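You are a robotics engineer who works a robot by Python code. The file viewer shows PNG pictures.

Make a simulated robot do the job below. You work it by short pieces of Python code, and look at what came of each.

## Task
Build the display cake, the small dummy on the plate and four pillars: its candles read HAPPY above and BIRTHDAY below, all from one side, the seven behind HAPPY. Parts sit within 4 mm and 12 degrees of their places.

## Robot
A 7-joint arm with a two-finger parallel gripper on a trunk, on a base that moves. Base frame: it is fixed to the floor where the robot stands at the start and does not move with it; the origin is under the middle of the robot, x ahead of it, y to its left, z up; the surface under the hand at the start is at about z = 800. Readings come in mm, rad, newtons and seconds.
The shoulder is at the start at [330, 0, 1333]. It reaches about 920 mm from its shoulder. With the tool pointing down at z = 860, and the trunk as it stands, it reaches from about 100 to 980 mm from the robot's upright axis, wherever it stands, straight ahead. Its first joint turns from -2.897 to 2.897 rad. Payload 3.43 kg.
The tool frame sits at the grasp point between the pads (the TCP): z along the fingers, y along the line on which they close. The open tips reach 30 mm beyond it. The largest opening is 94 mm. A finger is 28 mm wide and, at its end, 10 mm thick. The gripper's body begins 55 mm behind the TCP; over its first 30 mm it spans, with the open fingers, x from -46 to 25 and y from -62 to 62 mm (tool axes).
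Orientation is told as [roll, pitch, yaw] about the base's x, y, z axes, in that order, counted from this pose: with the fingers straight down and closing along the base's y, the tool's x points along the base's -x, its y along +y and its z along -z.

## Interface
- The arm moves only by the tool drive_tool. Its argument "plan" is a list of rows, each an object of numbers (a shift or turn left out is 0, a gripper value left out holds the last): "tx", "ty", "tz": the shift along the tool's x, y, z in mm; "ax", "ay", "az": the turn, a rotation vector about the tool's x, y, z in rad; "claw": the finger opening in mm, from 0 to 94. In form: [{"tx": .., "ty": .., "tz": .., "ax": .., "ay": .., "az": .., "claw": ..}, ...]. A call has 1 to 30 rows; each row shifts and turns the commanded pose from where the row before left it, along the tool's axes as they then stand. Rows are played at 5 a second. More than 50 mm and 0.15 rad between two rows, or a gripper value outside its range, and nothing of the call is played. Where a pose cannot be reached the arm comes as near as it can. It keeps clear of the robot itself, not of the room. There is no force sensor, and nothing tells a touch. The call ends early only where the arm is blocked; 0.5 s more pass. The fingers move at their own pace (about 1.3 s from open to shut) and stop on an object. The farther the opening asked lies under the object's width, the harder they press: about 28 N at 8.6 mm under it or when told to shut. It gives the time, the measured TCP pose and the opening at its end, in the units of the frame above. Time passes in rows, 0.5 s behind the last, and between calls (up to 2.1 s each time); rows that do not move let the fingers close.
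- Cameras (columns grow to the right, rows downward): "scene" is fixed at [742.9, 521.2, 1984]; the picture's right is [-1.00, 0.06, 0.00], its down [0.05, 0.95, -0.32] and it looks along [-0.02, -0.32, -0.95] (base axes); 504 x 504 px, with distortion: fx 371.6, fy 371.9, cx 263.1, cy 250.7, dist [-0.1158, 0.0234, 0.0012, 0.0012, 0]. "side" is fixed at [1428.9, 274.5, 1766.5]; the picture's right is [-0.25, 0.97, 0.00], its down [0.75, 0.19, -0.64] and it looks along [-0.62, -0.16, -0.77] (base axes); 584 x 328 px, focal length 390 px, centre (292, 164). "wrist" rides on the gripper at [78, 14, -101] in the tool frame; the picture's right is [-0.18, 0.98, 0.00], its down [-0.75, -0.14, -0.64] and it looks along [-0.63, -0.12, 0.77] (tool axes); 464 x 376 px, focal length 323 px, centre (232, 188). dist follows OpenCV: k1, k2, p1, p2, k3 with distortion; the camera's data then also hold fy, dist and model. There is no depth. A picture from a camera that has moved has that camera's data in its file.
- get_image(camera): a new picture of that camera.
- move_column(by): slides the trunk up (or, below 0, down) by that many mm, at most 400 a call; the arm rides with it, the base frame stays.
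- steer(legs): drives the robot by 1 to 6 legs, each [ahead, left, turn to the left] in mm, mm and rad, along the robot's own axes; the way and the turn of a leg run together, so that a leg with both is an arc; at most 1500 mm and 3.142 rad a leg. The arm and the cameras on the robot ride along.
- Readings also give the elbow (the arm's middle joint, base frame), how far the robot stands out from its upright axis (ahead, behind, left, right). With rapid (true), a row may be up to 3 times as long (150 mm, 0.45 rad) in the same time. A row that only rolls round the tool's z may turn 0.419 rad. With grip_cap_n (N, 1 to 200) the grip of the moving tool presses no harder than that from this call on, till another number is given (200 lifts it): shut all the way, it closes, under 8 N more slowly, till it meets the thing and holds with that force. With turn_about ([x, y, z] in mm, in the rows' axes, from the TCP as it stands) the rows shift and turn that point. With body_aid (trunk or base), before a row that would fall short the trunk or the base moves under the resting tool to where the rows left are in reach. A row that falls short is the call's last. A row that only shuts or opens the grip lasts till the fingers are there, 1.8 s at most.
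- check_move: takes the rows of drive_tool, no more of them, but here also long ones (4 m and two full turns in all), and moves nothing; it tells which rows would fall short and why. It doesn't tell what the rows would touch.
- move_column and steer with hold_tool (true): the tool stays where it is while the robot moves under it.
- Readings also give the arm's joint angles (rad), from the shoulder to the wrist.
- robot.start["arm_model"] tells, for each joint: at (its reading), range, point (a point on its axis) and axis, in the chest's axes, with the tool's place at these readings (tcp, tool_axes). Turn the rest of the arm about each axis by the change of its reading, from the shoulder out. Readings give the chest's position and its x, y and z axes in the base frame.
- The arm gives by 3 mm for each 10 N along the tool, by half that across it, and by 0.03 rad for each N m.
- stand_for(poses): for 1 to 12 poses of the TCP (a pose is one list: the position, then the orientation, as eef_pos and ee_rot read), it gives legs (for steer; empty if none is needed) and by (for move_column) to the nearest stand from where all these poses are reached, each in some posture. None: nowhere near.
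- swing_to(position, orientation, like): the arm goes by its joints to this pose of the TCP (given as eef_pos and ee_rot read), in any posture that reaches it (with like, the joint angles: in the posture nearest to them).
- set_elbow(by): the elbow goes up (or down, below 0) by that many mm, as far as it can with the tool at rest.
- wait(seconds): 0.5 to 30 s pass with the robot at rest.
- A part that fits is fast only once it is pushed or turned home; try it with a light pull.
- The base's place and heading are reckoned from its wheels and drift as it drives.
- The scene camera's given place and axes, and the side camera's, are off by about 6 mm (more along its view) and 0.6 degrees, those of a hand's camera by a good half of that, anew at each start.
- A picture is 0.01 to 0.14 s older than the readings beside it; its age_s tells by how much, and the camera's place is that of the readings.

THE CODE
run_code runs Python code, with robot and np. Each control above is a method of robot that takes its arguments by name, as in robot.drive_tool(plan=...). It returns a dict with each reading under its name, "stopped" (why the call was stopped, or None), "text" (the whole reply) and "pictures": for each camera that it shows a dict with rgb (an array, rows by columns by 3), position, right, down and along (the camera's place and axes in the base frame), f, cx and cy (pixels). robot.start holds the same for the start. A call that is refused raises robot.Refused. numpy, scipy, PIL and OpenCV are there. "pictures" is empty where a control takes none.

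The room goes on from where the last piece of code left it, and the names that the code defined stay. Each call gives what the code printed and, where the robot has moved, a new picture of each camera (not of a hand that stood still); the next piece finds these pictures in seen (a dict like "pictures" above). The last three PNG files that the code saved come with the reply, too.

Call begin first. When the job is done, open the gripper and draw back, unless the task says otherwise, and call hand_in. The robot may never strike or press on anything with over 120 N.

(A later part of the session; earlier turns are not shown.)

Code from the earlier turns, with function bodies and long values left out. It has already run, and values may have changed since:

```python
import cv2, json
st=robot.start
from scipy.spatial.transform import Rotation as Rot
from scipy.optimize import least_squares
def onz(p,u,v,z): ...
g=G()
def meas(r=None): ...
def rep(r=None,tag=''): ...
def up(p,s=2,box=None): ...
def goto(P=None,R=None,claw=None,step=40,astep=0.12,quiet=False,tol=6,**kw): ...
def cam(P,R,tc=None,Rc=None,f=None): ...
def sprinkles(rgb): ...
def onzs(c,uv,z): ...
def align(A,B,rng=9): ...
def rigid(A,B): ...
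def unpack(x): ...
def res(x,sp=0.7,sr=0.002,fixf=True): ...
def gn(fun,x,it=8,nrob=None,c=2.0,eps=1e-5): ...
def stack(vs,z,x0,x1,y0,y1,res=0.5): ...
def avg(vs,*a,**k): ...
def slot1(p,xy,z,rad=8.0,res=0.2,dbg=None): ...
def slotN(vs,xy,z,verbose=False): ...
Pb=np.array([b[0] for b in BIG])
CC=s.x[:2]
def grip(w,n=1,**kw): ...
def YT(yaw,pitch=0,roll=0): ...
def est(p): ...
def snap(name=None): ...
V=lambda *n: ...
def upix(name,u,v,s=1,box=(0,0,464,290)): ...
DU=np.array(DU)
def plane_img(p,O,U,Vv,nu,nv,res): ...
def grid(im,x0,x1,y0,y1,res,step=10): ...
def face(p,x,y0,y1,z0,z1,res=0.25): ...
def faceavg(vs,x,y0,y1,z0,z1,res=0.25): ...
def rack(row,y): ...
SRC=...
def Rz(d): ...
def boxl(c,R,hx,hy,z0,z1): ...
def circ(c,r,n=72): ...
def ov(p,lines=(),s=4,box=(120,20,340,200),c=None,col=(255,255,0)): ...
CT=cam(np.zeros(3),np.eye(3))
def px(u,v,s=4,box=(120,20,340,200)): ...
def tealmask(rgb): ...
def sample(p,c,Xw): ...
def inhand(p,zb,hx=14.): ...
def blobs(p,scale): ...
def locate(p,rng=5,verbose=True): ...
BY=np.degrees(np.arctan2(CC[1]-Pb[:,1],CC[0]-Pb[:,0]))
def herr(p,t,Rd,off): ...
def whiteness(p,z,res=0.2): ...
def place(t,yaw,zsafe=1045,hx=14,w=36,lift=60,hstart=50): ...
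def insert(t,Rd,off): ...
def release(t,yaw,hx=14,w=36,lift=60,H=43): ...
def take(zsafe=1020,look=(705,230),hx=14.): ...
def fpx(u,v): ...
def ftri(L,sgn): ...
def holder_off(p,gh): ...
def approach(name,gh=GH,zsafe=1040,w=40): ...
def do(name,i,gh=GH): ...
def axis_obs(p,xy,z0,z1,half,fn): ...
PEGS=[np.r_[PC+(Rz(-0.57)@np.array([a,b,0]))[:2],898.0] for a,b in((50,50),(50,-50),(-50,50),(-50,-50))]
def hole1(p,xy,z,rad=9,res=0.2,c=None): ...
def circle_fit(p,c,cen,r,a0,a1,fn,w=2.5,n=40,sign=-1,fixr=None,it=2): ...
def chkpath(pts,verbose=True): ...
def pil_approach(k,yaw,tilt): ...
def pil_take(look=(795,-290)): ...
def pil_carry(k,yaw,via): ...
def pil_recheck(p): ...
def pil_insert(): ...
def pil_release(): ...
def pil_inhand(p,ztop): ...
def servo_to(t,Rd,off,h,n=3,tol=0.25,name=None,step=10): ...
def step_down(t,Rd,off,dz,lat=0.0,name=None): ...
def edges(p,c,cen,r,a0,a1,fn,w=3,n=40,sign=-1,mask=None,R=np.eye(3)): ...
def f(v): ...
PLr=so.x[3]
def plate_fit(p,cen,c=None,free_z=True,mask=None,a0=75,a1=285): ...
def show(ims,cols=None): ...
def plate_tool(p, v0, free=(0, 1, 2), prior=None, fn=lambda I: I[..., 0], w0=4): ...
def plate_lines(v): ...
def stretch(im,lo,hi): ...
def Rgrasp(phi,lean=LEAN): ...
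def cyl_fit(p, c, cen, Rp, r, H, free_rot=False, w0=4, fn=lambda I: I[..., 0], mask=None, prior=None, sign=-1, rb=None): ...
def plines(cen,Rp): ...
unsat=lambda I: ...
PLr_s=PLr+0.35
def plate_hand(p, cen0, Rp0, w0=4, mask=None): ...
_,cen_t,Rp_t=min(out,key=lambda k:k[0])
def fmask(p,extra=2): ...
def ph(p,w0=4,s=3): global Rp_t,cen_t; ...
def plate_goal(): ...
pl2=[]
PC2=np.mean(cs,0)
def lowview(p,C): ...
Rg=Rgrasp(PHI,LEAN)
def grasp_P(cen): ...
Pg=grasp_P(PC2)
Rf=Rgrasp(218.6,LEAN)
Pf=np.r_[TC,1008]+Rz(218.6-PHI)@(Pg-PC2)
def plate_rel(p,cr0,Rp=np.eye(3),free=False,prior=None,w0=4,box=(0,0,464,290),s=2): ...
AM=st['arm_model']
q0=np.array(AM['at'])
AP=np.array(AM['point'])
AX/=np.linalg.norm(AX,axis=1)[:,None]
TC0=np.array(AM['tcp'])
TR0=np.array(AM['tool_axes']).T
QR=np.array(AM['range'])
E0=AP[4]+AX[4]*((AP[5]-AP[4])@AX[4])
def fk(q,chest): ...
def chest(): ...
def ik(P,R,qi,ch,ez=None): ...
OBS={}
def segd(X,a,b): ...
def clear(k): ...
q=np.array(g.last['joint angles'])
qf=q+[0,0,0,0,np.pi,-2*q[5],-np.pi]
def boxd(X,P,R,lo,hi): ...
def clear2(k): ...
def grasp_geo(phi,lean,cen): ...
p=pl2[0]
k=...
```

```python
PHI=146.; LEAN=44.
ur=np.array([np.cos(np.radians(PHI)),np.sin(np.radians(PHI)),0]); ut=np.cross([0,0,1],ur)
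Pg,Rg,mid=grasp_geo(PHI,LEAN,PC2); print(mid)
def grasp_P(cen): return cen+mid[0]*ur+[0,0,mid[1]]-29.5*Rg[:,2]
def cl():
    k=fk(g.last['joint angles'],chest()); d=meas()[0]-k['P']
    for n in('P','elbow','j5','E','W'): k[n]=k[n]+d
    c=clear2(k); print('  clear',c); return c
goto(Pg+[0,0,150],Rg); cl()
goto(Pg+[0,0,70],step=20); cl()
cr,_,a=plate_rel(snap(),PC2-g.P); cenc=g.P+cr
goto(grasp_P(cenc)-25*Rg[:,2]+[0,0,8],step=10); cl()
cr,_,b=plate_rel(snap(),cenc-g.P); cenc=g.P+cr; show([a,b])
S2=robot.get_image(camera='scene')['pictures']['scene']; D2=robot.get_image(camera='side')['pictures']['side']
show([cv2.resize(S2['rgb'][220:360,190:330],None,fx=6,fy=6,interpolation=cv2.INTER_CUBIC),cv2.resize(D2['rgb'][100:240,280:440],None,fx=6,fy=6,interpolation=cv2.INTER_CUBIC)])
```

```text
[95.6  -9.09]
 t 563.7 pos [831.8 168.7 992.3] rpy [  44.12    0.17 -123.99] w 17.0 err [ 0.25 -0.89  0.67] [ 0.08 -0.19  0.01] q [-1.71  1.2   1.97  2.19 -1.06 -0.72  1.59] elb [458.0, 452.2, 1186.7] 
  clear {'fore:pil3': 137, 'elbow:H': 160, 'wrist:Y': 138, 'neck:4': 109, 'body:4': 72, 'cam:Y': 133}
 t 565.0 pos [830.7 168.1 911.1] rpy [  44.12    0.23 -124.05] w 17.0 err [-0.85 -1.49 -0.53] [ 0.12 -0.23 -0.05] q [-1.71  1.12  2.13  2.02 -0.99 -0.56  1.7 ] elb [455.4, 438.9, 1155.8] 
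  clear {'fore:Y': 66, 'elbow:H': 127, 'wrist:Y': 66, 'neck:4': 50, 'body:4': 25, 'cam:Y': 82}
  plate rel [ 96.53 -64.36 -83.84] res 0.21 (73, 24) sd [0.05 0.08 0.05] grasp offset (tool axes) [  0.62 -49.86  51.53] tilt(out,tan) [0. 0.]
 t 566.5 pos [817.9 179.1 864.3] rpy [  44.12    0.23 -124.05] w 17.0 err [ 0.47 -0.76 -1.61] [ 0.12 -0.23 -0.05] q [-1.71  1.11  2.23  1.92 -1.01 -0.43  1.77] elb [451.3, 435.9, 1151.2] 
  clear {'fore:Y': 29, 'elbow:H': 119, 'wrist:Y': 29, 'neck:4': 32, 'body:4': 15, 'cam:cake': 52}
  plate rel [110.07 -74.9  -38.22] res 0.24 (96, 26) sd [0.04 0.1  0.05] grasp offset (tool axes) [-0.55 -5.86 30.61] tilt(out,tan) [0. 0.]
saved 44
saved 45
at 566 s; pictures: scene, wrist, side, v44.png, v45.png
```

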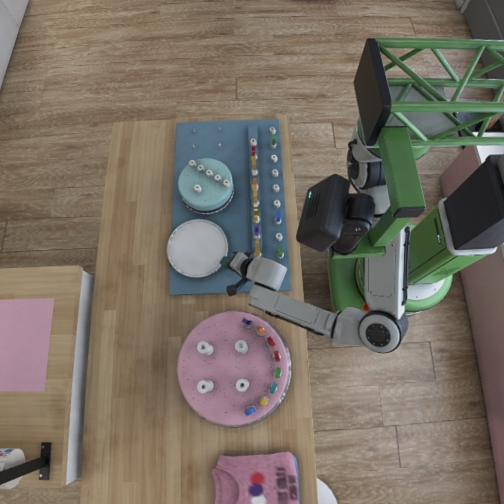

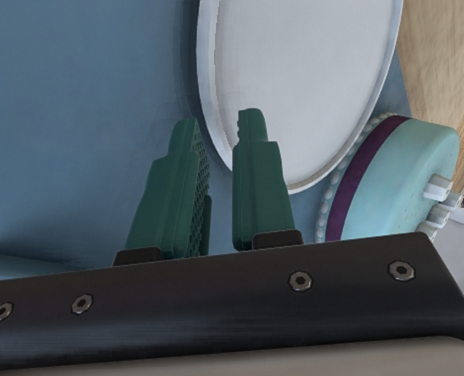

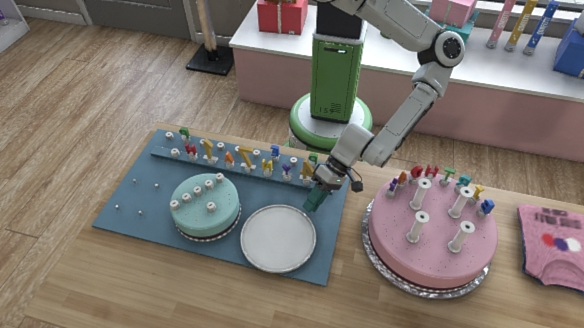

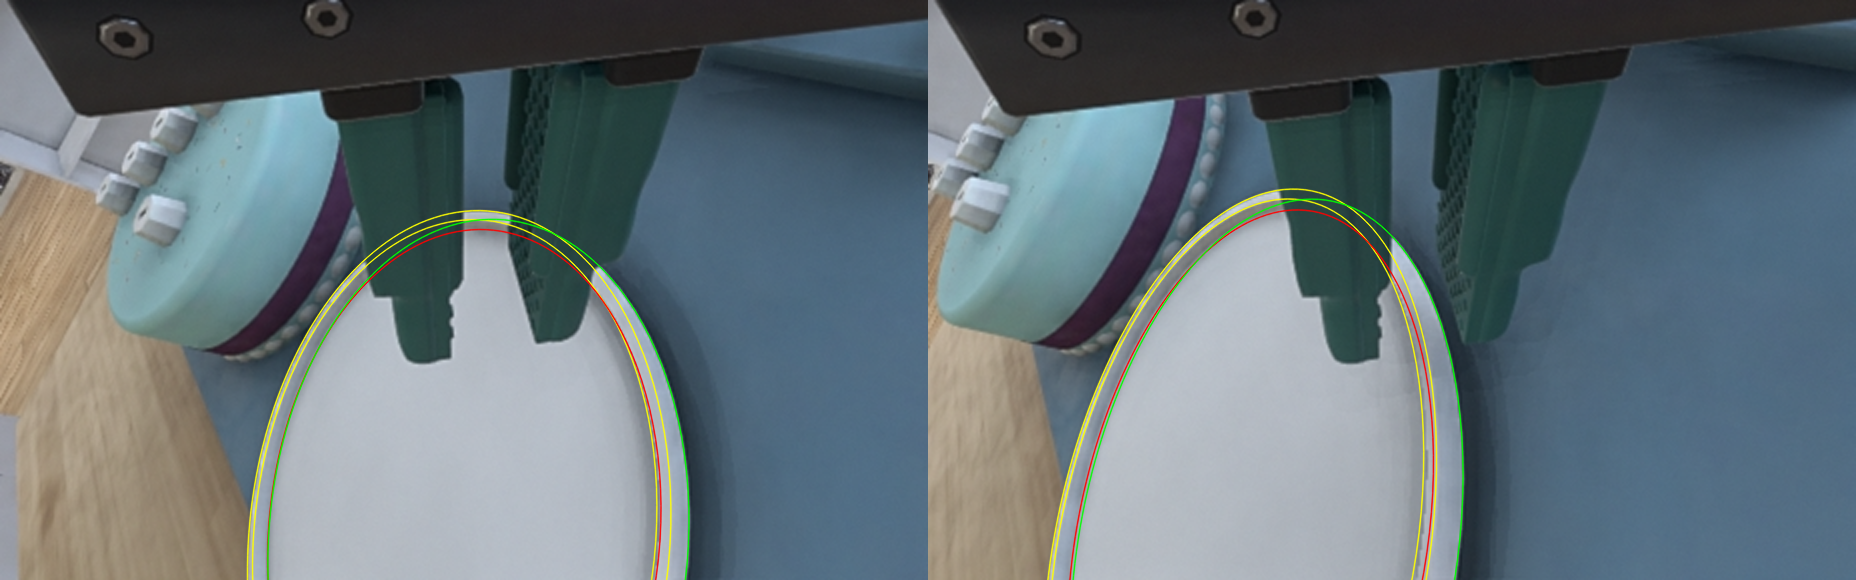

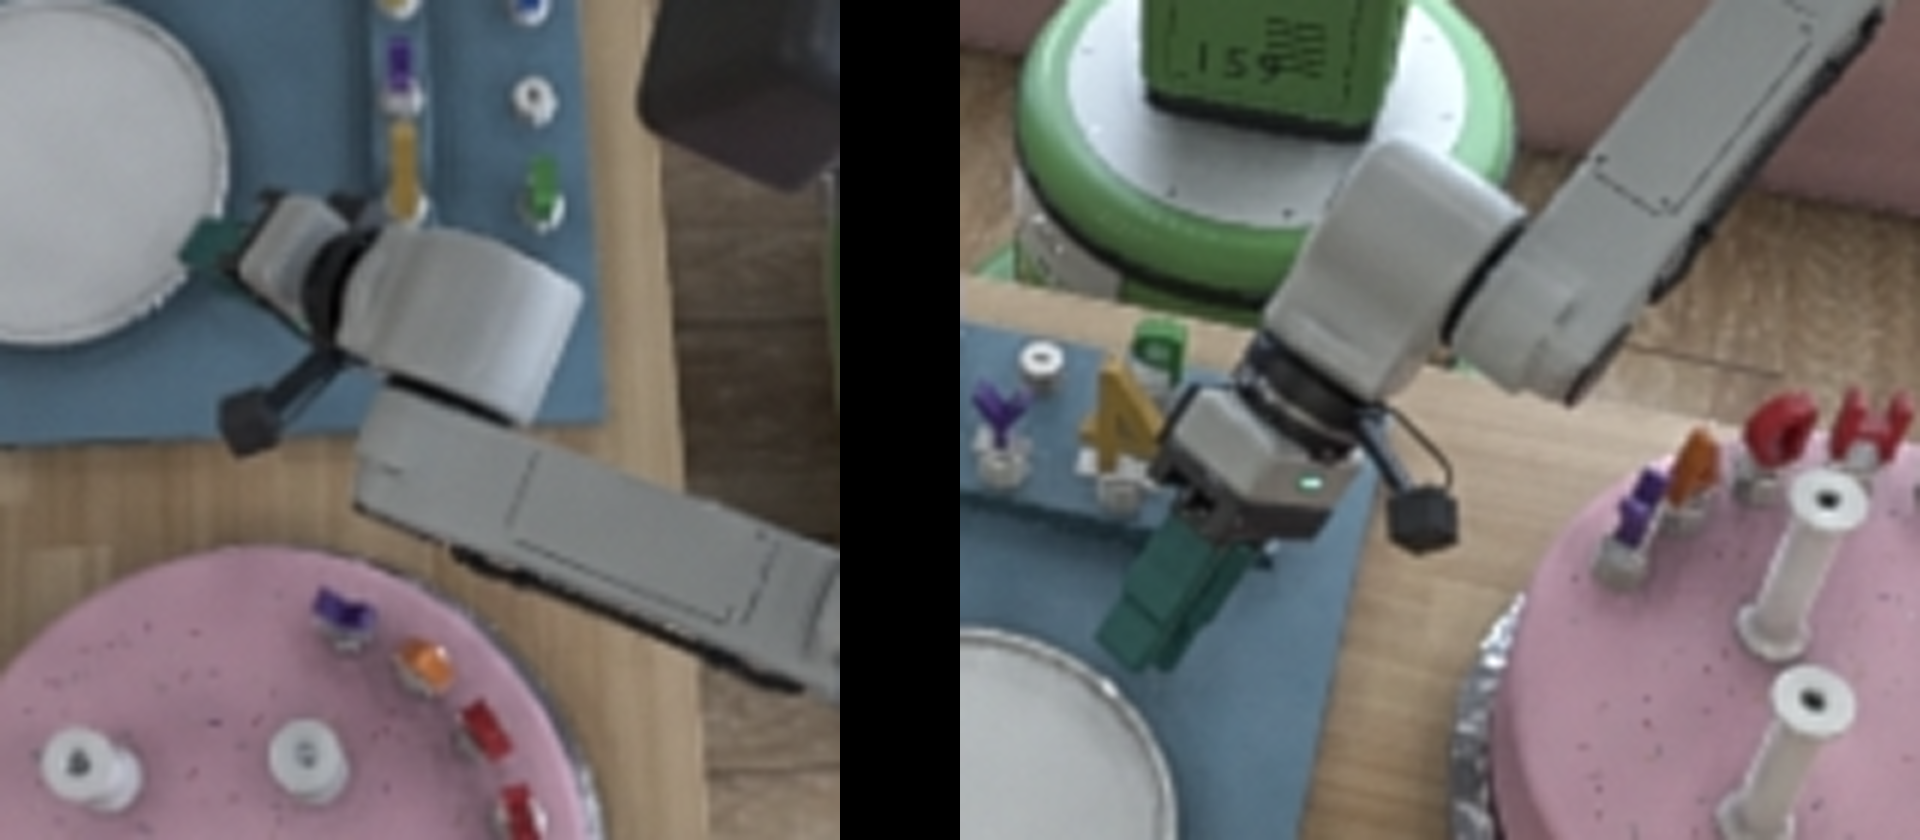

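```python
red=lambda I:I[...,0]
def cyl_fit2(p,c,cen,Rp,free=False,prior=None,w0=4):
    cen,Rp,e,n,sd=cyl_fit(p,c,cen,Rp,PLr_s,10,fn=unsat,w0=w0,free_rot=free,prior=prior)
    return cyl_fit(p,c,cen,Rp,PLr,10,fn=red,w0=1.5,free_rot=free,prior=prior)
def plate_rel(p,cr0,Rp=np.eye(3),free=False,prior=None,w0=4,box=(160,0,420,230),s=3):
    c=cam(np.zeros(3),p['Re']); cr,Rp,e,n,sd=cyl_fit2(p,c,cr0,Rp,free,prior,w0)
    print('  plate rel',cr,'res',round(e,2),n,'grasp offset (tool axes)',Rg.T@grasp_P(cr),'tilt(out,tan)',np.degrees([ur@Rp[:,2],ut@Rp[:,2]]))
    return cr,Rp,ov(p,plines(cr,Rp),c=c,s=s,box=box)
cr,_,a=plate_rel(snap(),cenc-g.P); cenc=g.P+cr
goto(grasp_P(cenc)+Rg@[0,1.2,-11],step=5); cr,_,b=plate_rel(snap(),cenc-g.P); cenc=g.P+cr; cl()
show([a,b])
```

```text
plate rel [110.13 -75.31 -38.7 ] res 0.15 (96, 27) grasp offset (tool axes) [-0.85 -6.   31.14] tilt(out,tan) [0. 0.]
 t 567.8 pos [825.6 172.8 846.9] rpy [  43.95    0.29 -124.1 ] w 17.0 err [-0.1  -0.47 -1.19] [ 0.27 -0.12 -0.1 ] q [-1.69  1.07  2.24  1.86 -1.   -0.41  1.78] elb [462.2, 425.9, 1135.0] 
  plate rel [102.68 -69.   -20.33] res 0.16 (99, 23) grasp offset (tool axes) [ 0.22 -0.22 11.18] tilt(out,tan) [0. 0.]
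  clear {'fore:Y': 25, 'elbow:H': 106, 'wrist:Y': 25, 'neck:4': 25, 'body:holdI': 1, 'cam:cake': 48}
saved 46
at 568 s; pictures: scene, wrist, side, v46.png
```

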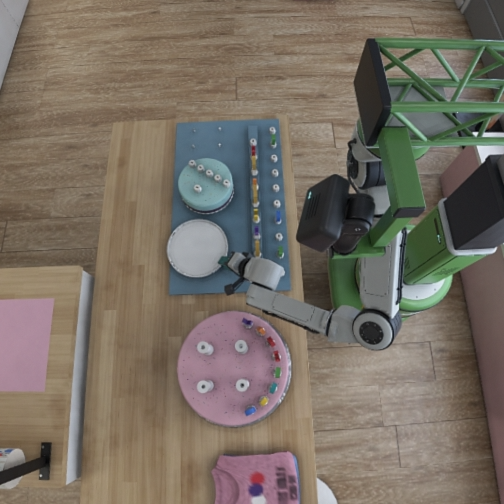

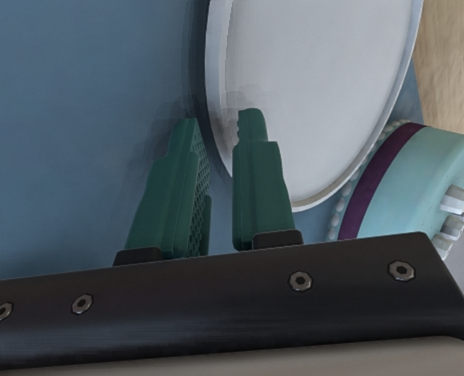

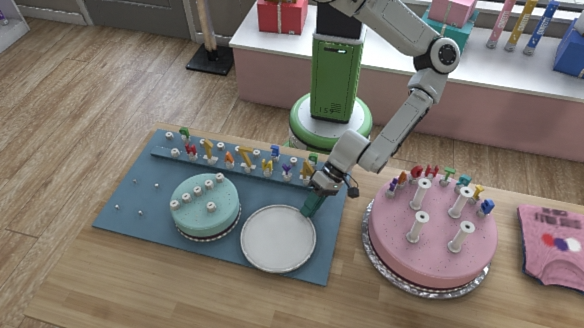

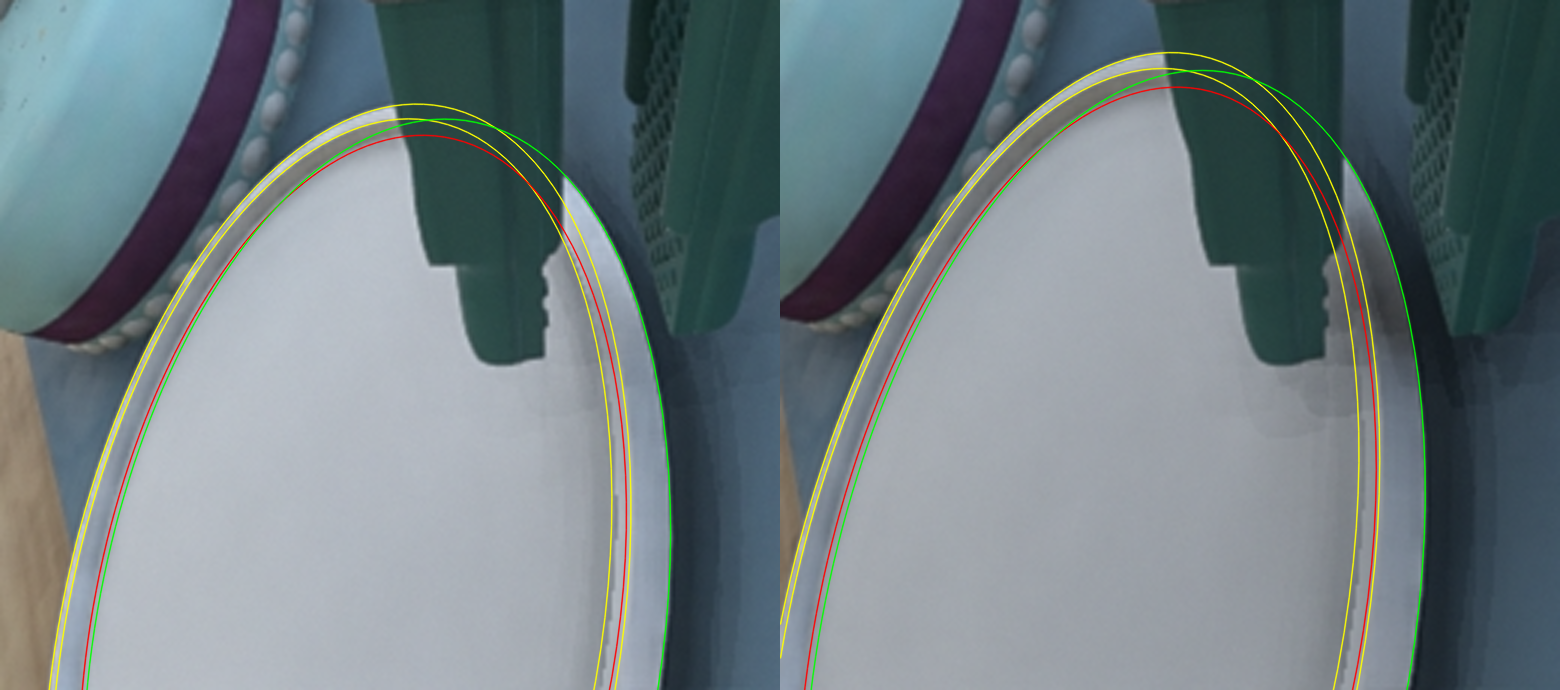

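```python
goto(grasp_P(cenc)+Rg@[0,1.5,-4],step=2); cr,_,b=plate_rel(snap(),cenc-g.P); cenc=g.P+cr
goto(grasp_P(cenc)+Rg@[0,1.3,0],step=1.5); cr,_,a=plate_rel(snap('pl_open2'),cenc-g.P); cr_open=cr
grip(0); p=snap('pl_closed2')
g.gp=np.array([0,0,29.5])
def plate_hand(p,cen0,Rp0,w0=4):
    def prior(c,R):
        d=R.T@(g.gp-c); return [(np.hypot(d[0],d[1])-mid[0])*0.1,(d[2]-mid[1])*0.1]
    return cyl_fit2(p,CT,cen0,Rp0,True,prior,w0)
def ph(p,w0=4,s=3,box=(160,0,440,240)):
    global cen_t,Rp_t
    cen_t,Rp_t,e,n,sd=plate_hand(p,cen_t,Rp_t,w0); Rw=p.get('Rl',p['Re']); nw=Rw@Rp_t[:,2]; o=-Rw[:,2]*[1,1,0]; o/=np.linalg.norm(o); d=Rp_t.T@(g.gp-cen_t)
    print('  plate in hand',cen_t,'res',round(e,2),n,'tilt(out,tan)',np.degrees([nw@o,nw@np.cross([0,0,1],o)]),'tip r,z',np.array([np.hypot(d[0],d[1]),d[2]]),'w',p['w'])
    return ov(p,plines(cen_t,Rp_t),c=CT,s=s,box=box)
cen_t=p['Re'].T@cr; Rp_t=p['Re'].T.copy()
ims=[a,ph(p,6)]
goto(g.P+[0,0,10],step=2,quiet=True); ims.append(ph(snap(),5)); show(ims)
```

```text
t 568.9 pos [830.9 169.6 844.4] rpy [  43.95    0.23 -124.1 ] w 17.0 err [ 0.18 -0.54  0.58] [ 0.22 -0.08 -0.1 ] q [-1.67  1.06  2.23  1.84 -0.99 -0.41  1.78] elb [470.6, 423.8, 1129.9] 
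  plate rel [ 97.79 -65.26 -16.39] res 0.18 (98, 18) grasp offset (tool axes) [ 0.58 -1.9   4.08] tilt(out,tan) [0. 0.]
 t 569.6 pos [831.1 170.1 841.8] rpy [  44.      0.11 -124.1 ] w 16.8 err [-1.94  0.82  1.34] [ 0.09 -0.07 -0.1 ] q [-1.67  1.06  2.23  1.84 -1.   -0.41  1.78] elb [471.9, 424.9, 1129.9] 
  plate rel [ 96.63 -64.94 -15.21] res 0.15 (97, 17) grasp offset (tool axes) [ 0.2  -1.9   2.45] tilt(out,tan) [0. 0.]
grip 0 -> 8.1 [] None
  plate in hand [ 0.66 75.19 91.21] res 0.15 (109, 12) tilt(out,tan) [-0.06 -0.04] tip r,z [96.95 -7.97] w 8.1
  plate in hand [ 1.84 74.17 92.39] res 0.18 (109, 12) tilt(out,tan) [-1.41 -0.16] tip r,z [96.92 -8.19] w 7.9
saved 47
at 572 s; pictures: scene, wrist, side
```

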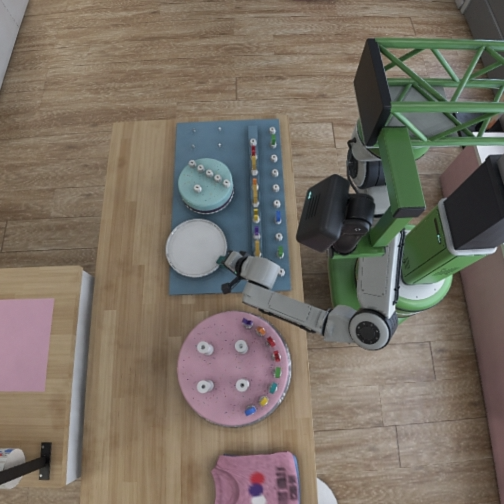

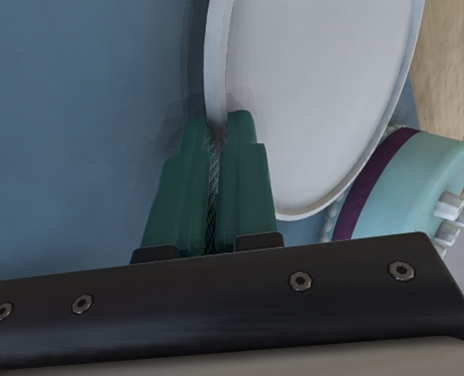

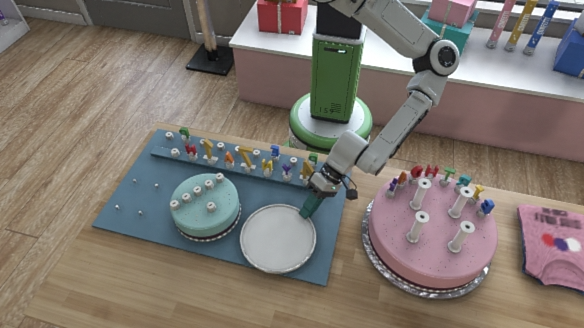

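View /workdir/runs/start0/v47.png

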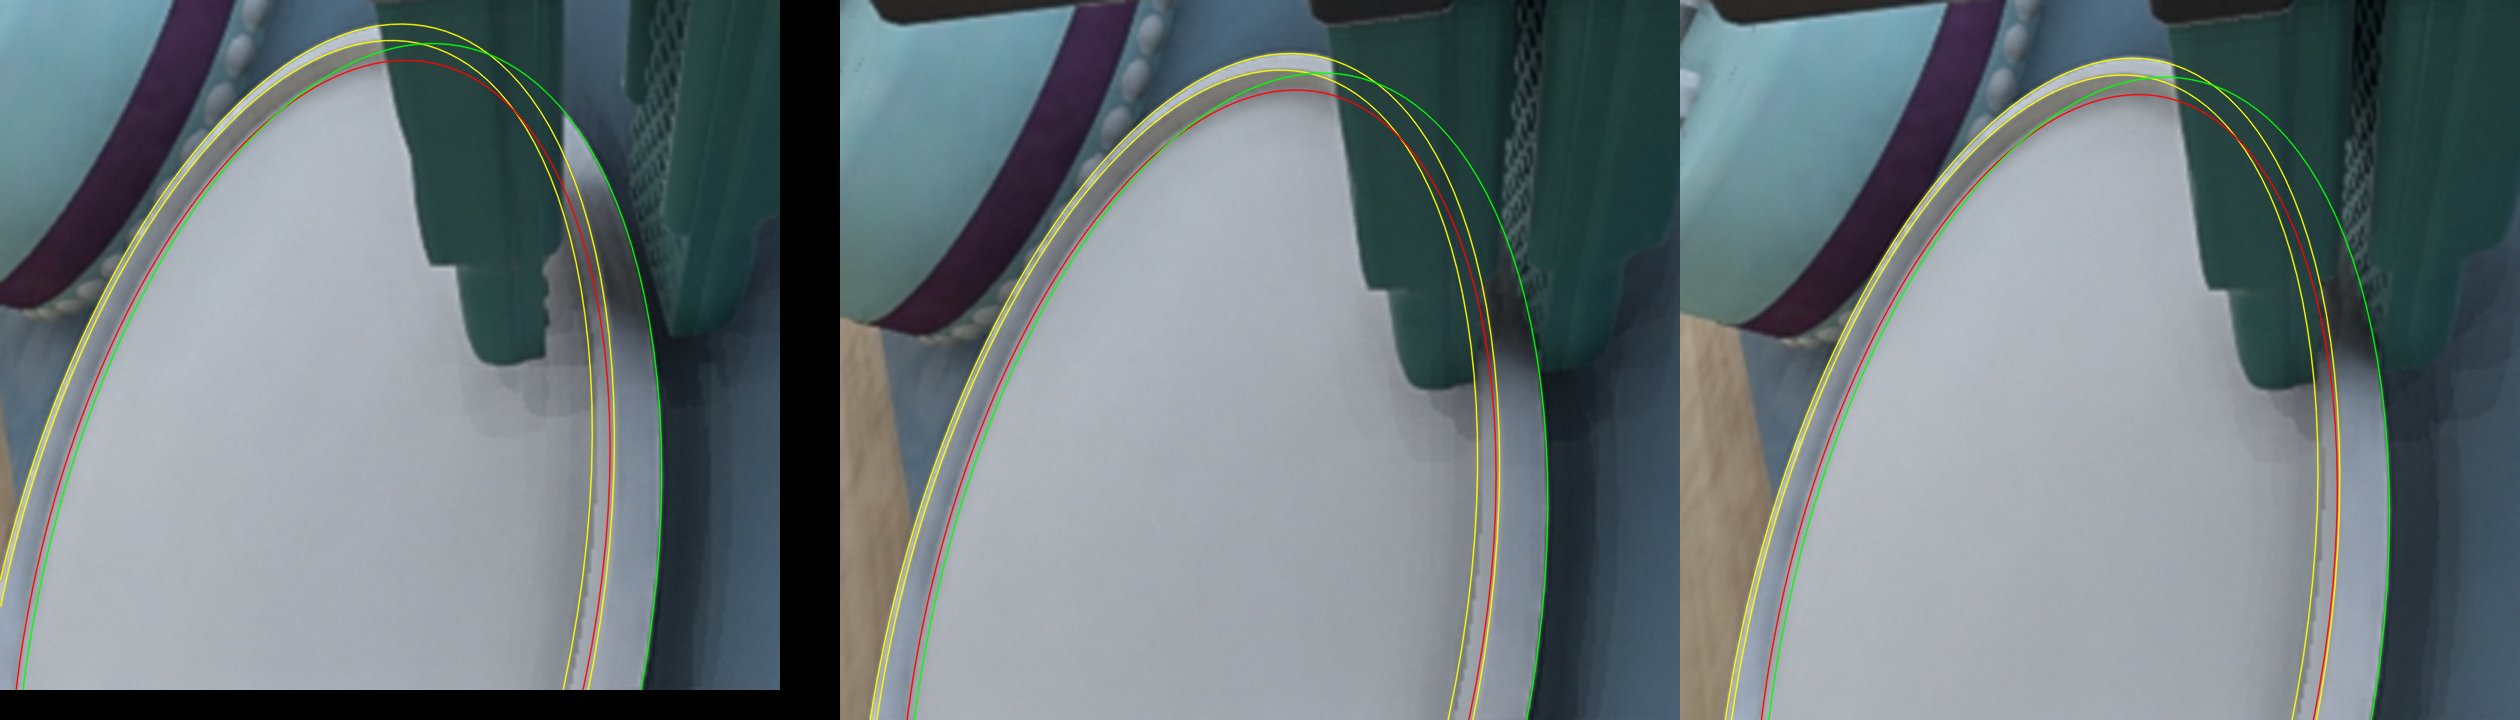

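```python
ims=[]
g.last=robot.wait(seconds=5); ims.append(ph(snap()))
P1=g.P.copy()
for k in range(3):
    goto(P1+[15,0,0]+[0,0,5],step=15,quiet=True); goto(P1,step=15,quiet=True); ims.append(ph(snap()))
p=snap(); show([up(p,8,(170,60,290,170)),ims[-1]])
```

```text
plate in hand [ 1.9  73.94 92.76] res 0.21 (109, 12) tilt(out,tan) [-1.29 -0.41] tip r,z [96.99 -8.11] w 7.9
  plate in hand [ 1.89 73.87 92.76] res 0.18 (108, 11) tilt(out,tan) [-1.33 -0.33] tip r,z [96.94 -8.13] w 7.9
  plate in hand [ 1.77 73.79 93.06] res 0.16 (108, 11) tilt(out,tan) [-1.36 -0.36] tip r,z [97.08 -7.94] w 7.9
  plate in hand [ 1.91 73.77 92.99] res 0.17 (108, 12) tilt(out,tan) [-1.49 -0.31] tip r,z [97.01 -8.08] w 7.9
saved 48
at 582 s; pictures: scene, wrist, side, v48.png
```

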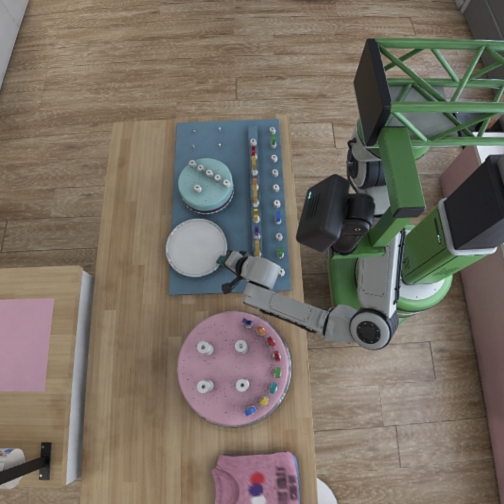

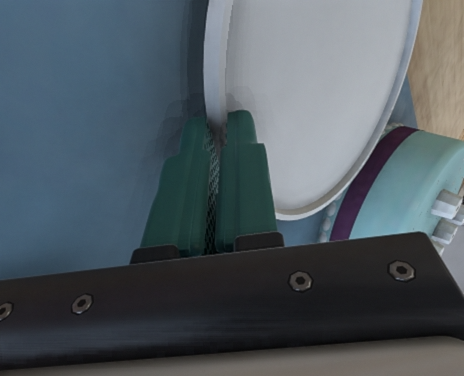

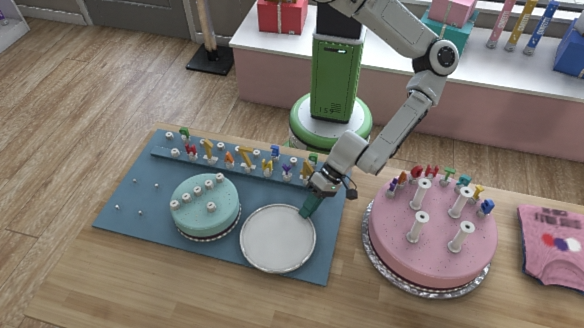

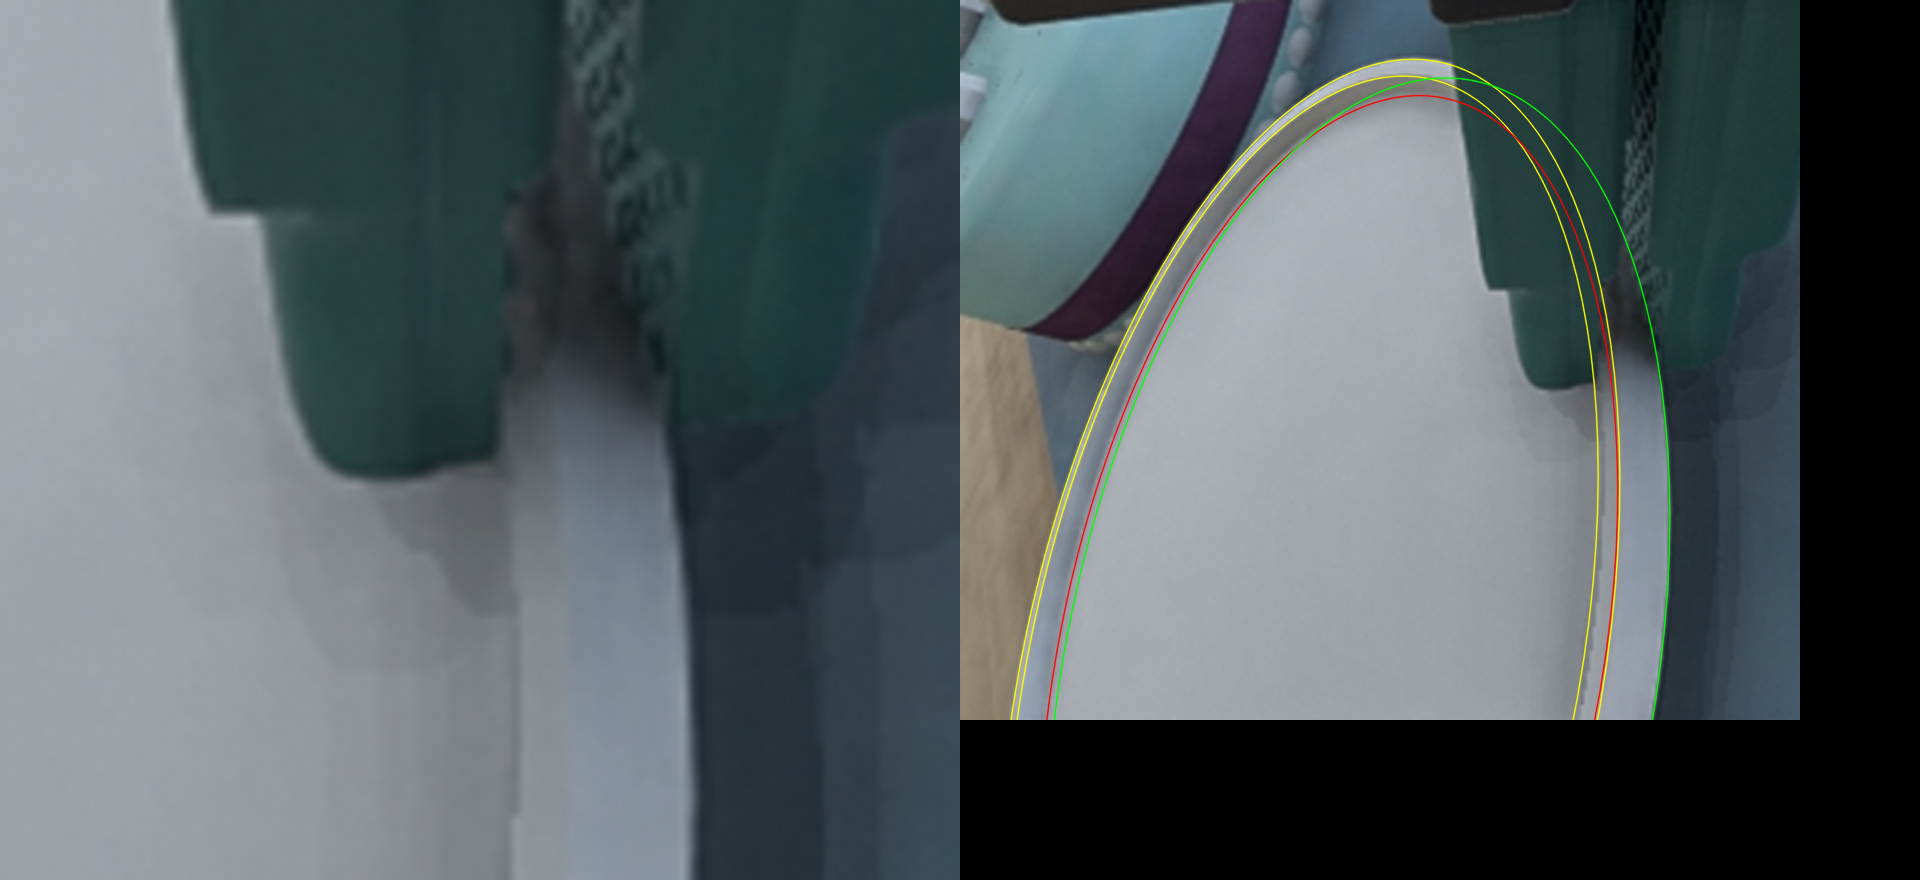

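```python
for k in range(6):
    goto(P1+[0,0,25],step=25,quiet=True); goto(P1+[25,0,10],Rz(5)@Rg,step=30,astep=0.1,quiet=True); goto(P1+[5,-6,8],Rg,step=30,astep=0.1,quiet=True); goto(P1,step=25,quiet=True)
    a=ph(snap())
    if g.last['width']<5: break
rep(); show([a])
```

```text
plate in hand [ 2.07 73.02 93.64] res 0.19 (108, 12) tilt(out,tan) [-2.14 -0.36] tip r,z [96.87 -8.2 ] w 7.9
  plate in hand [ 1.88 72.41 94.27] res 0.17 (109, 11) tilt(out,tan) [-2.53 -0.14] tip r,z [96.84 -8.03] w 7.7
  plate in hand [ 2.02 71.86 94.59] res 0.2 (108, 11) tilt(out,tan) [-2.96 -0.22] tip r,z [96.63 -8.25] w 7.7
  plate in hand [ 1.8  71.56 95.17] res 0.26 (109, 11) tilt(out,tan) [-3.02 -0.19] tip r,z [96.82 -7.93] w 7.7
  plate in hand [ 1.67 71.75 95.09] res 0.19 (109, 11) tilt(out,tan) [-2.92 -0.13] tip r,z [96.91 -7.82] w 7.7
  plate in hand [ 1.22 71.56 95.5 ] res 0.19 (108, 11) tilt(out,tan) [-2.84 -0.32] tip r,z [97.07 -7.48] w 7.7
 t 602.3 pos [833.9 169.4 848.7] rpy [  44.29   -0.06 -124.22] w 7.7 err [ 0.86  0.12 -1.76] [-0.21 -0.21 -0.22] q [-1.66  1.07  2.23  1.85 -1.01 -0.41  1.77] elb [471.6, 425.2, 1134.9] 
saved 49
at 602 s; pictures: scene, wrist, side, v49.png
```

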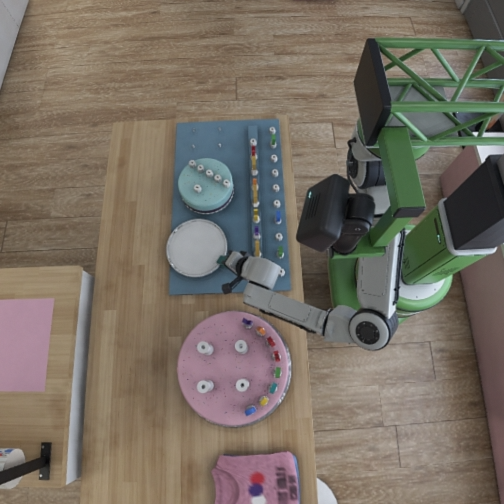

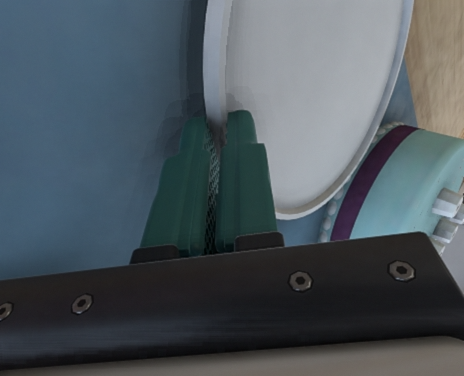

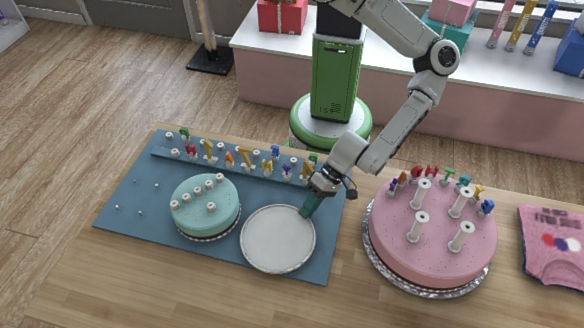

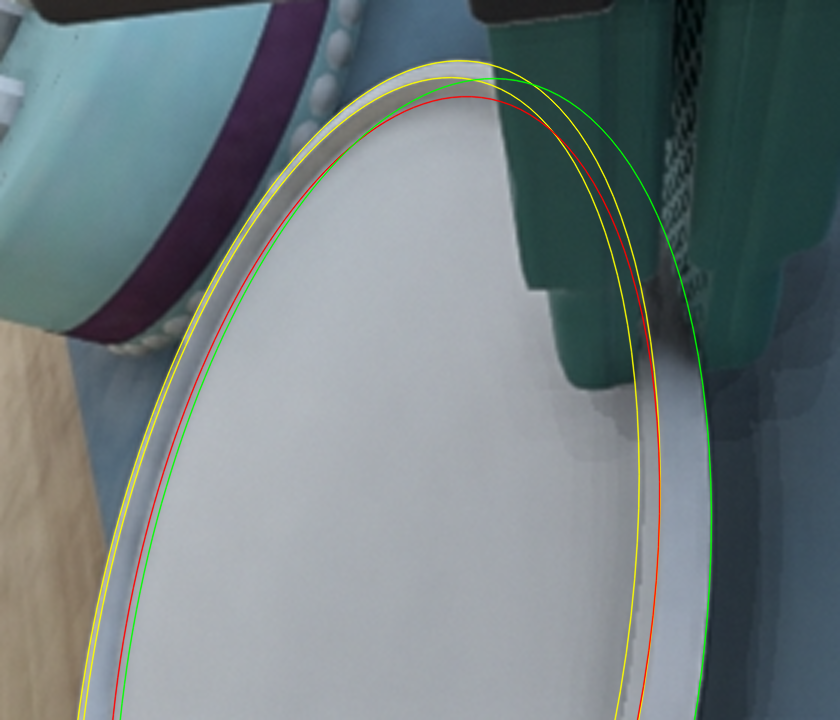

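```python
OBS['dummy']=list(circ([895,-118,880],92,40))+[X for X in DU]
q=np.array(g.last['joint angles']); ch=chest(); res_=[]
for az in (146,152,158):
  for cy in (90,110,130,150):
    fa=az-2.2; fx=70.7*np.cos(np.radians([fa,fa+90,fa+180,fa+270])); cx=1013-max(fx[:2])
    C=np.array([cx,cy,824.7]); P1_,R1_,_=grasp_geo(az,44,C+[0,0,8]); s,e=ik(P1_,R1_,q,ch,1170); c1=clear2(fk(s,ch))
    for az2 in (fa+25,fa+35,fa+45):
        P2_,R2_,_=grasp_geo(az2,41,C+[0,0,8]); s2,e2=ik(P2_,R2_,q,ch,1170); c2=clear2(fk(s2,ch))
        m1=min(c1,key=c1.get);m2=min(c2,key=c2.get); res_.append((min(c1[m1],c2[m2]),az,cy,round(cx),round(az2-fa),m1,c1[m1],m2,c2[m2],round(e+e2,1),s2[4:]))
for r in sorted(res_,key=lambda r:-r[0])[:12]: print(r)
```

```text
(45, 152, 90, 1049, 35, 'wrist:4', 56, 'wrist:4', 45, np.float64(0.0), array([-0.23, -1.14, -0.02]))
(43, 152, 110, 1049, 45, 'fore:Y', 44, 'body:dummy', 43, np.float64(0.0), array([-0.26, -1.27, -0.18]))
(42, 158, 110, 1042, 35, 'wrist:4', 42, 'wrist:4', 47, np.float64(0.0), array([-0.24, -1.22, -0.11]))
(42, 158, 130, 1042, 45, 'fore:Y', 54, 'body:dummy', 42, np.float64(0.0), array([-0.28, -1.34, -0.26]))
(39, 158, 150, 1042, 45, 'fore:Y', 39, 'wrist:4', 55, np.float64(0.0), array([-0.27, -1.31, -0.22]))
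(35, 158, 130, 1042, 35, 'fore:Y', 54, 'wrist:4', 35, np.float64(0.0), array([-0.23, -1.19, -0.07]))
(34, 152, 110, 1049, 35, 'fore:Y', 44, 'wrist:4', 34, np.float64(0.0), array([-0.23, -1.1 ,  0.02]))
(32, 146, 90, 1055, 35, 'fore:Y', 32, 'wrist:4', 34, np.float64(0.0), array([-0.25, -1.01,  0.13]))
(32, 146, 90, 1055, 45, 'fore:Y', 32, 'body:dummy', 43, np.float64(0.0), array([-0.25, -1.2 , -0.09]))
(31, 158, 90, 1042, 25, 'wrist:4', 31, 'wrist:4', 31, np.float64(0.0), array([-0.22, -1.07,  0.06]))
(31, 158, 90, 1042, 35, 'wrist:4', 31, 'body:dummy', 39, np.float64(0.0), array([-0.25, -1.25, -0.15]))
(28, 146, 90, 1055, 25, 'fore:Y', 32, 'wrist:4', 28, np.float64(0.0), array([-0.32, -0.8 ,  0.41]))
at 602 s; pictures: none, as the robot has not moved
```

```python
import inspect
p=snap('cur')
sc=robot.get_image(camera='scene')['pictures']['scene']; sd_=robot.get_image(camera='side')['pictures']['side']
im=ph(p)
show([cv2.resize(sc['rgb'],None,fx=2,fy=2,interpolation=cv2.INTER_CUBIC)])
show([cv2.resize(sd_['rgb'],None,fx=2,fy=2,interpolation=cv2.INTER_CUBIC)])
show([up(p),im])
rep(); print(g.P, g.gp, mid, LEAN, g.last['text'])
```

```text
plate in hand [ 2.4  71.71 94.56] res 0.2 (109, 11) tilt(out,tan) [-3.04 -0.26] tip r,z [96.47 -8.57] w 7.7
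saved 50
saved 51
saved 52
 t 602.3 pos [833.9 169.4 848.7] rpy [  44.29   -0.06 -124.22] w 7.7 err [ 0.86  0.12 -1.76] [-0.21 -0.21 -0.22] q [-1.66  1.07  2.23  1.85 -1.01 -0.41  1.77] elb [471.6, 425.2, 1134.9] 
[833.04 169.28 850.46] [ 0.   0.  29.5] [95.6  -9.09] 44.0 time_s: 602.3
eef_pos: [833.9, 169.4, 848.7]
ee_rot: [0.773, -0.001, -2.168]
width: 7.7
joint angles: [-1.662, 1.072, 2.225, 1.85, -1.007, -0.412, 1.773]
elbow: [471.6, 425.2, 1134.9]
joints allow a turn about the tool's z of: [2.967, -5.585]
trunk travel left (down, up): [-528.0, 82.0]
robot x, y, heading: [142.0, 114.5, 0.003]
stands out: [726.0, 450.0, 398.0, 347.0]
chest position: [470.0, 110.7, 1332.5]
chest axes: [[1.0, -0.0005, -0.0002], [0.0005, 1.0, -0.0001], [0.0002, 0.0001, 1.0]]
at 602 s; pictures: v50.png, v51.png, v52.png
```

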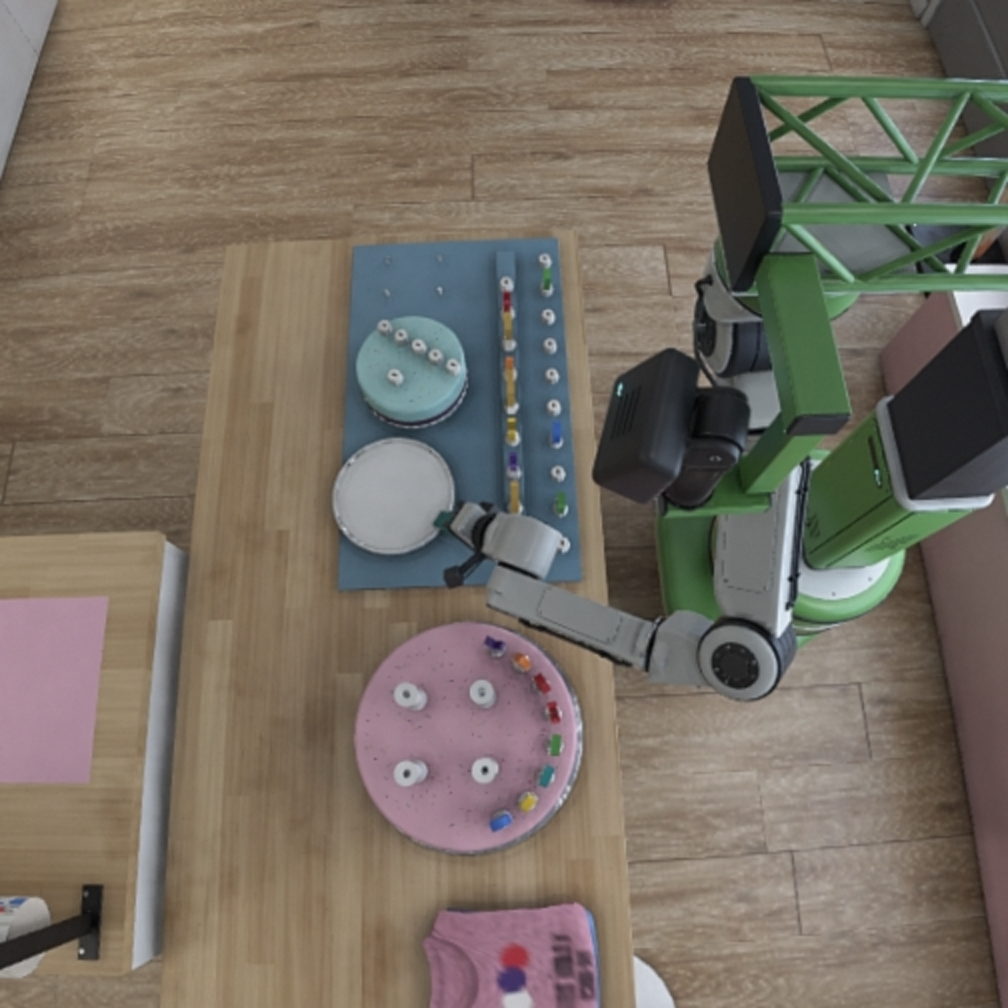

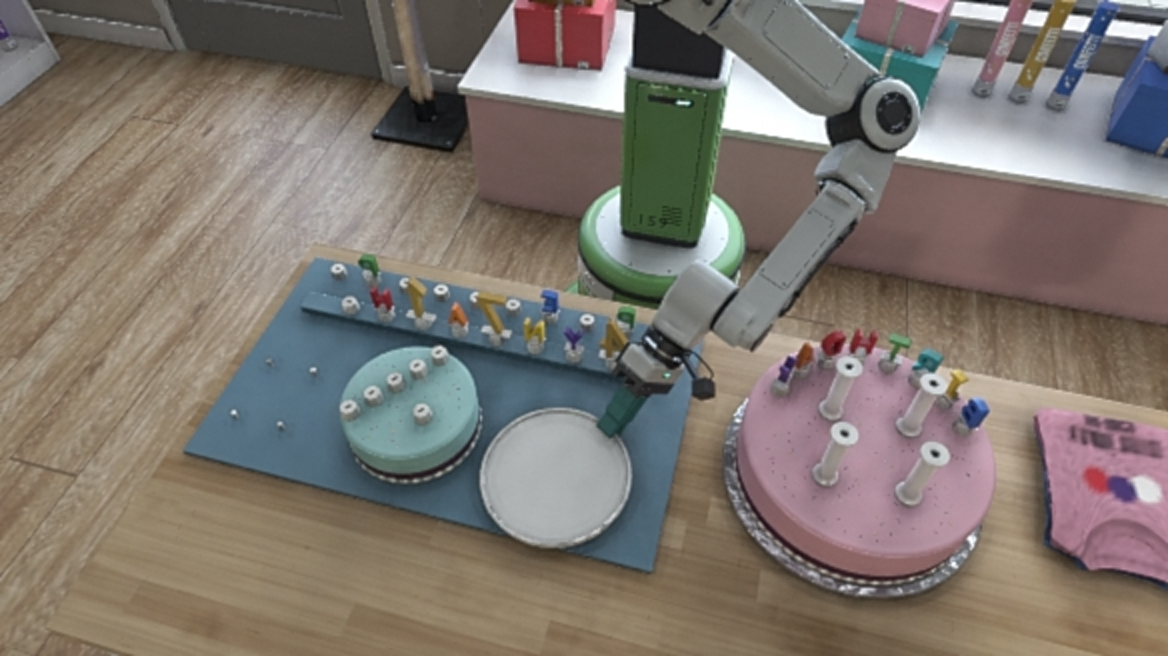

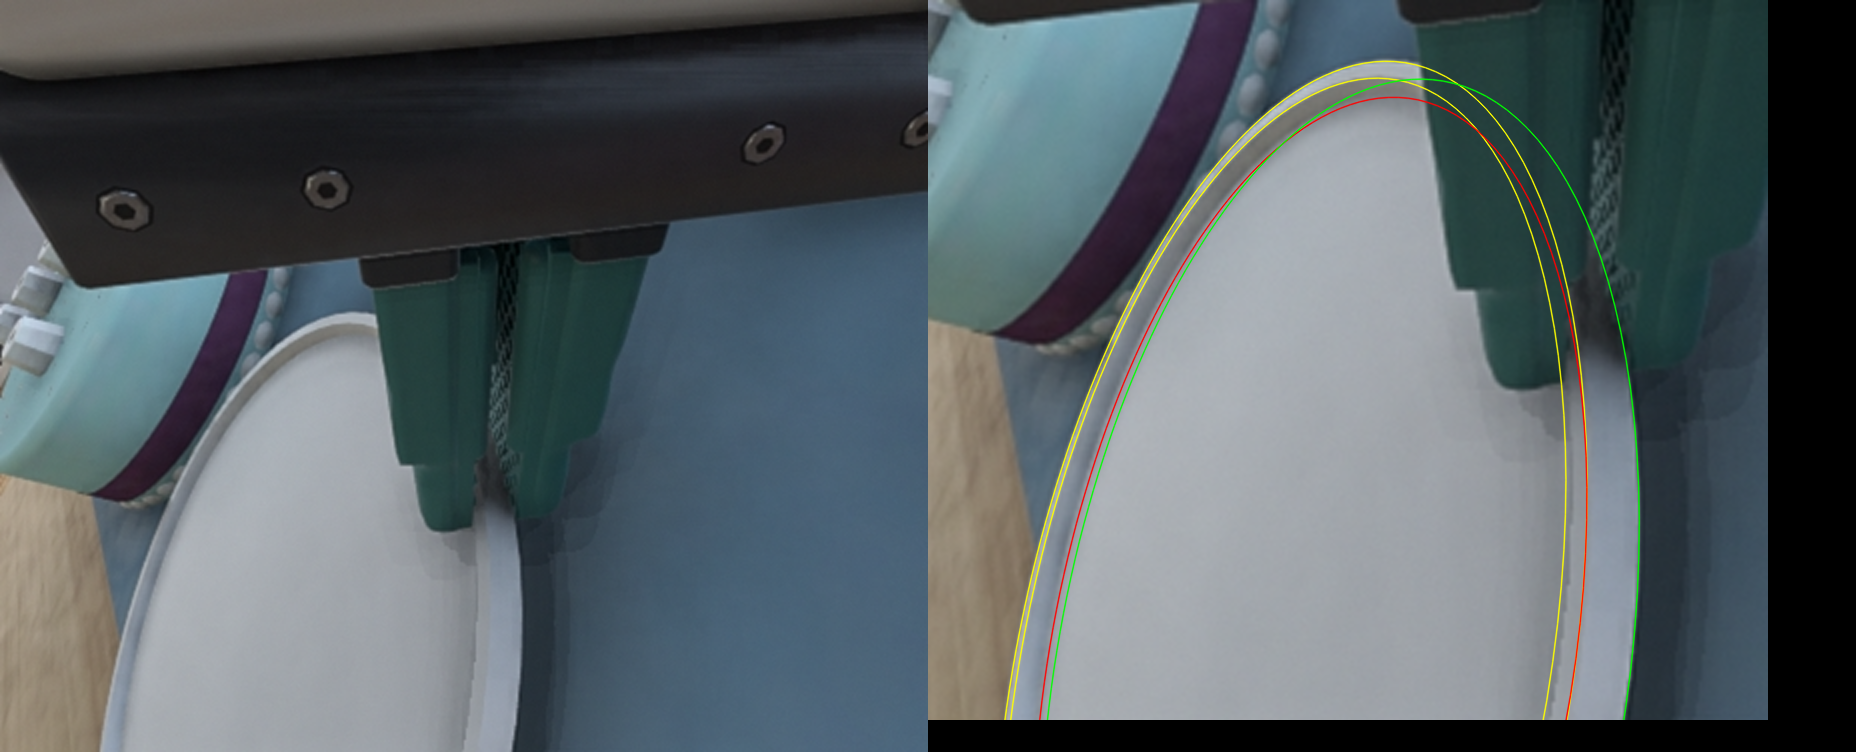

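```python
def az(a): return np.array([np.cos(np.radians(a)),np.sin(np.radians(a)),0.])
def rot_between(a,b):
    a=a/np.linalg.norm(a); b=b/np.linalg.norm(b); v=np.cross(a,b); s=np.linalg.norm(v)
    return np.eye(3) if s<1e-9 else Rot.from_rotvec(v/s*np.arctan2(s,a@b)).as_matrix()
def tool_for(C,n,phi,lean=44):
    R0=Rgrasp(phi,lean); R=rot_between(R0@Rp_t[:,2],np.array(n,float))@R0
    return np.array(C,float)-R@cen_t,R
EZ=np.array([0,0,1.])
print('now C',p['Pe']+p['Re']@cen_t, p['Re']@Rp_t[:,2])
Pa,Ra=tool_for([930,104,836],EZ,146); Pb_,Rb_=tool_for([1049,100,836],EZ,152)
print(Pa,Pb_)
chkpath([(Pa,Ra),(Pb_,Rb_)])
q=np.array(g.last['joint angles'])
for P_,R_ in ((Pa,Ra),(Pb_,Rb_)):
    q,e=ik(P_,R_,q,chest()); k=fk(q,chest()); print(q,e,k['elbow'],clear2(k))
```

```text
now C [931.76 105.25 831.98] [ 0.05 -0.03  1.  ]
[830.7  168.02 847.44] [943.55 153.29 847.44]
2 every row is in reach
[-1.67  1.08  2.26  1.84 -1.02 -0.32  1.8 ] 2.2191594014867016e-06 [ 467.65  427.21 1136.02] {'fore:Y': 23, 'elbow:H': 103, 'wrist:Y': 24, 'neck:4': 23, 'body:holdI': 3, 'cam:cake': 49}
[-1.43  0.92  1.98  1.63 -0.94 -0.46  1.66] 4.9180429745680216e-06 [ 545.61  389.58 1097.43] {'fore:Y': 18, 'elbow:D': 38, 'wrist:cake': 51, 'neck:4': 83, 'body:4': 76, 'cam:cake': 79}
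at 602 s; pictures: scene, wrist, side
```

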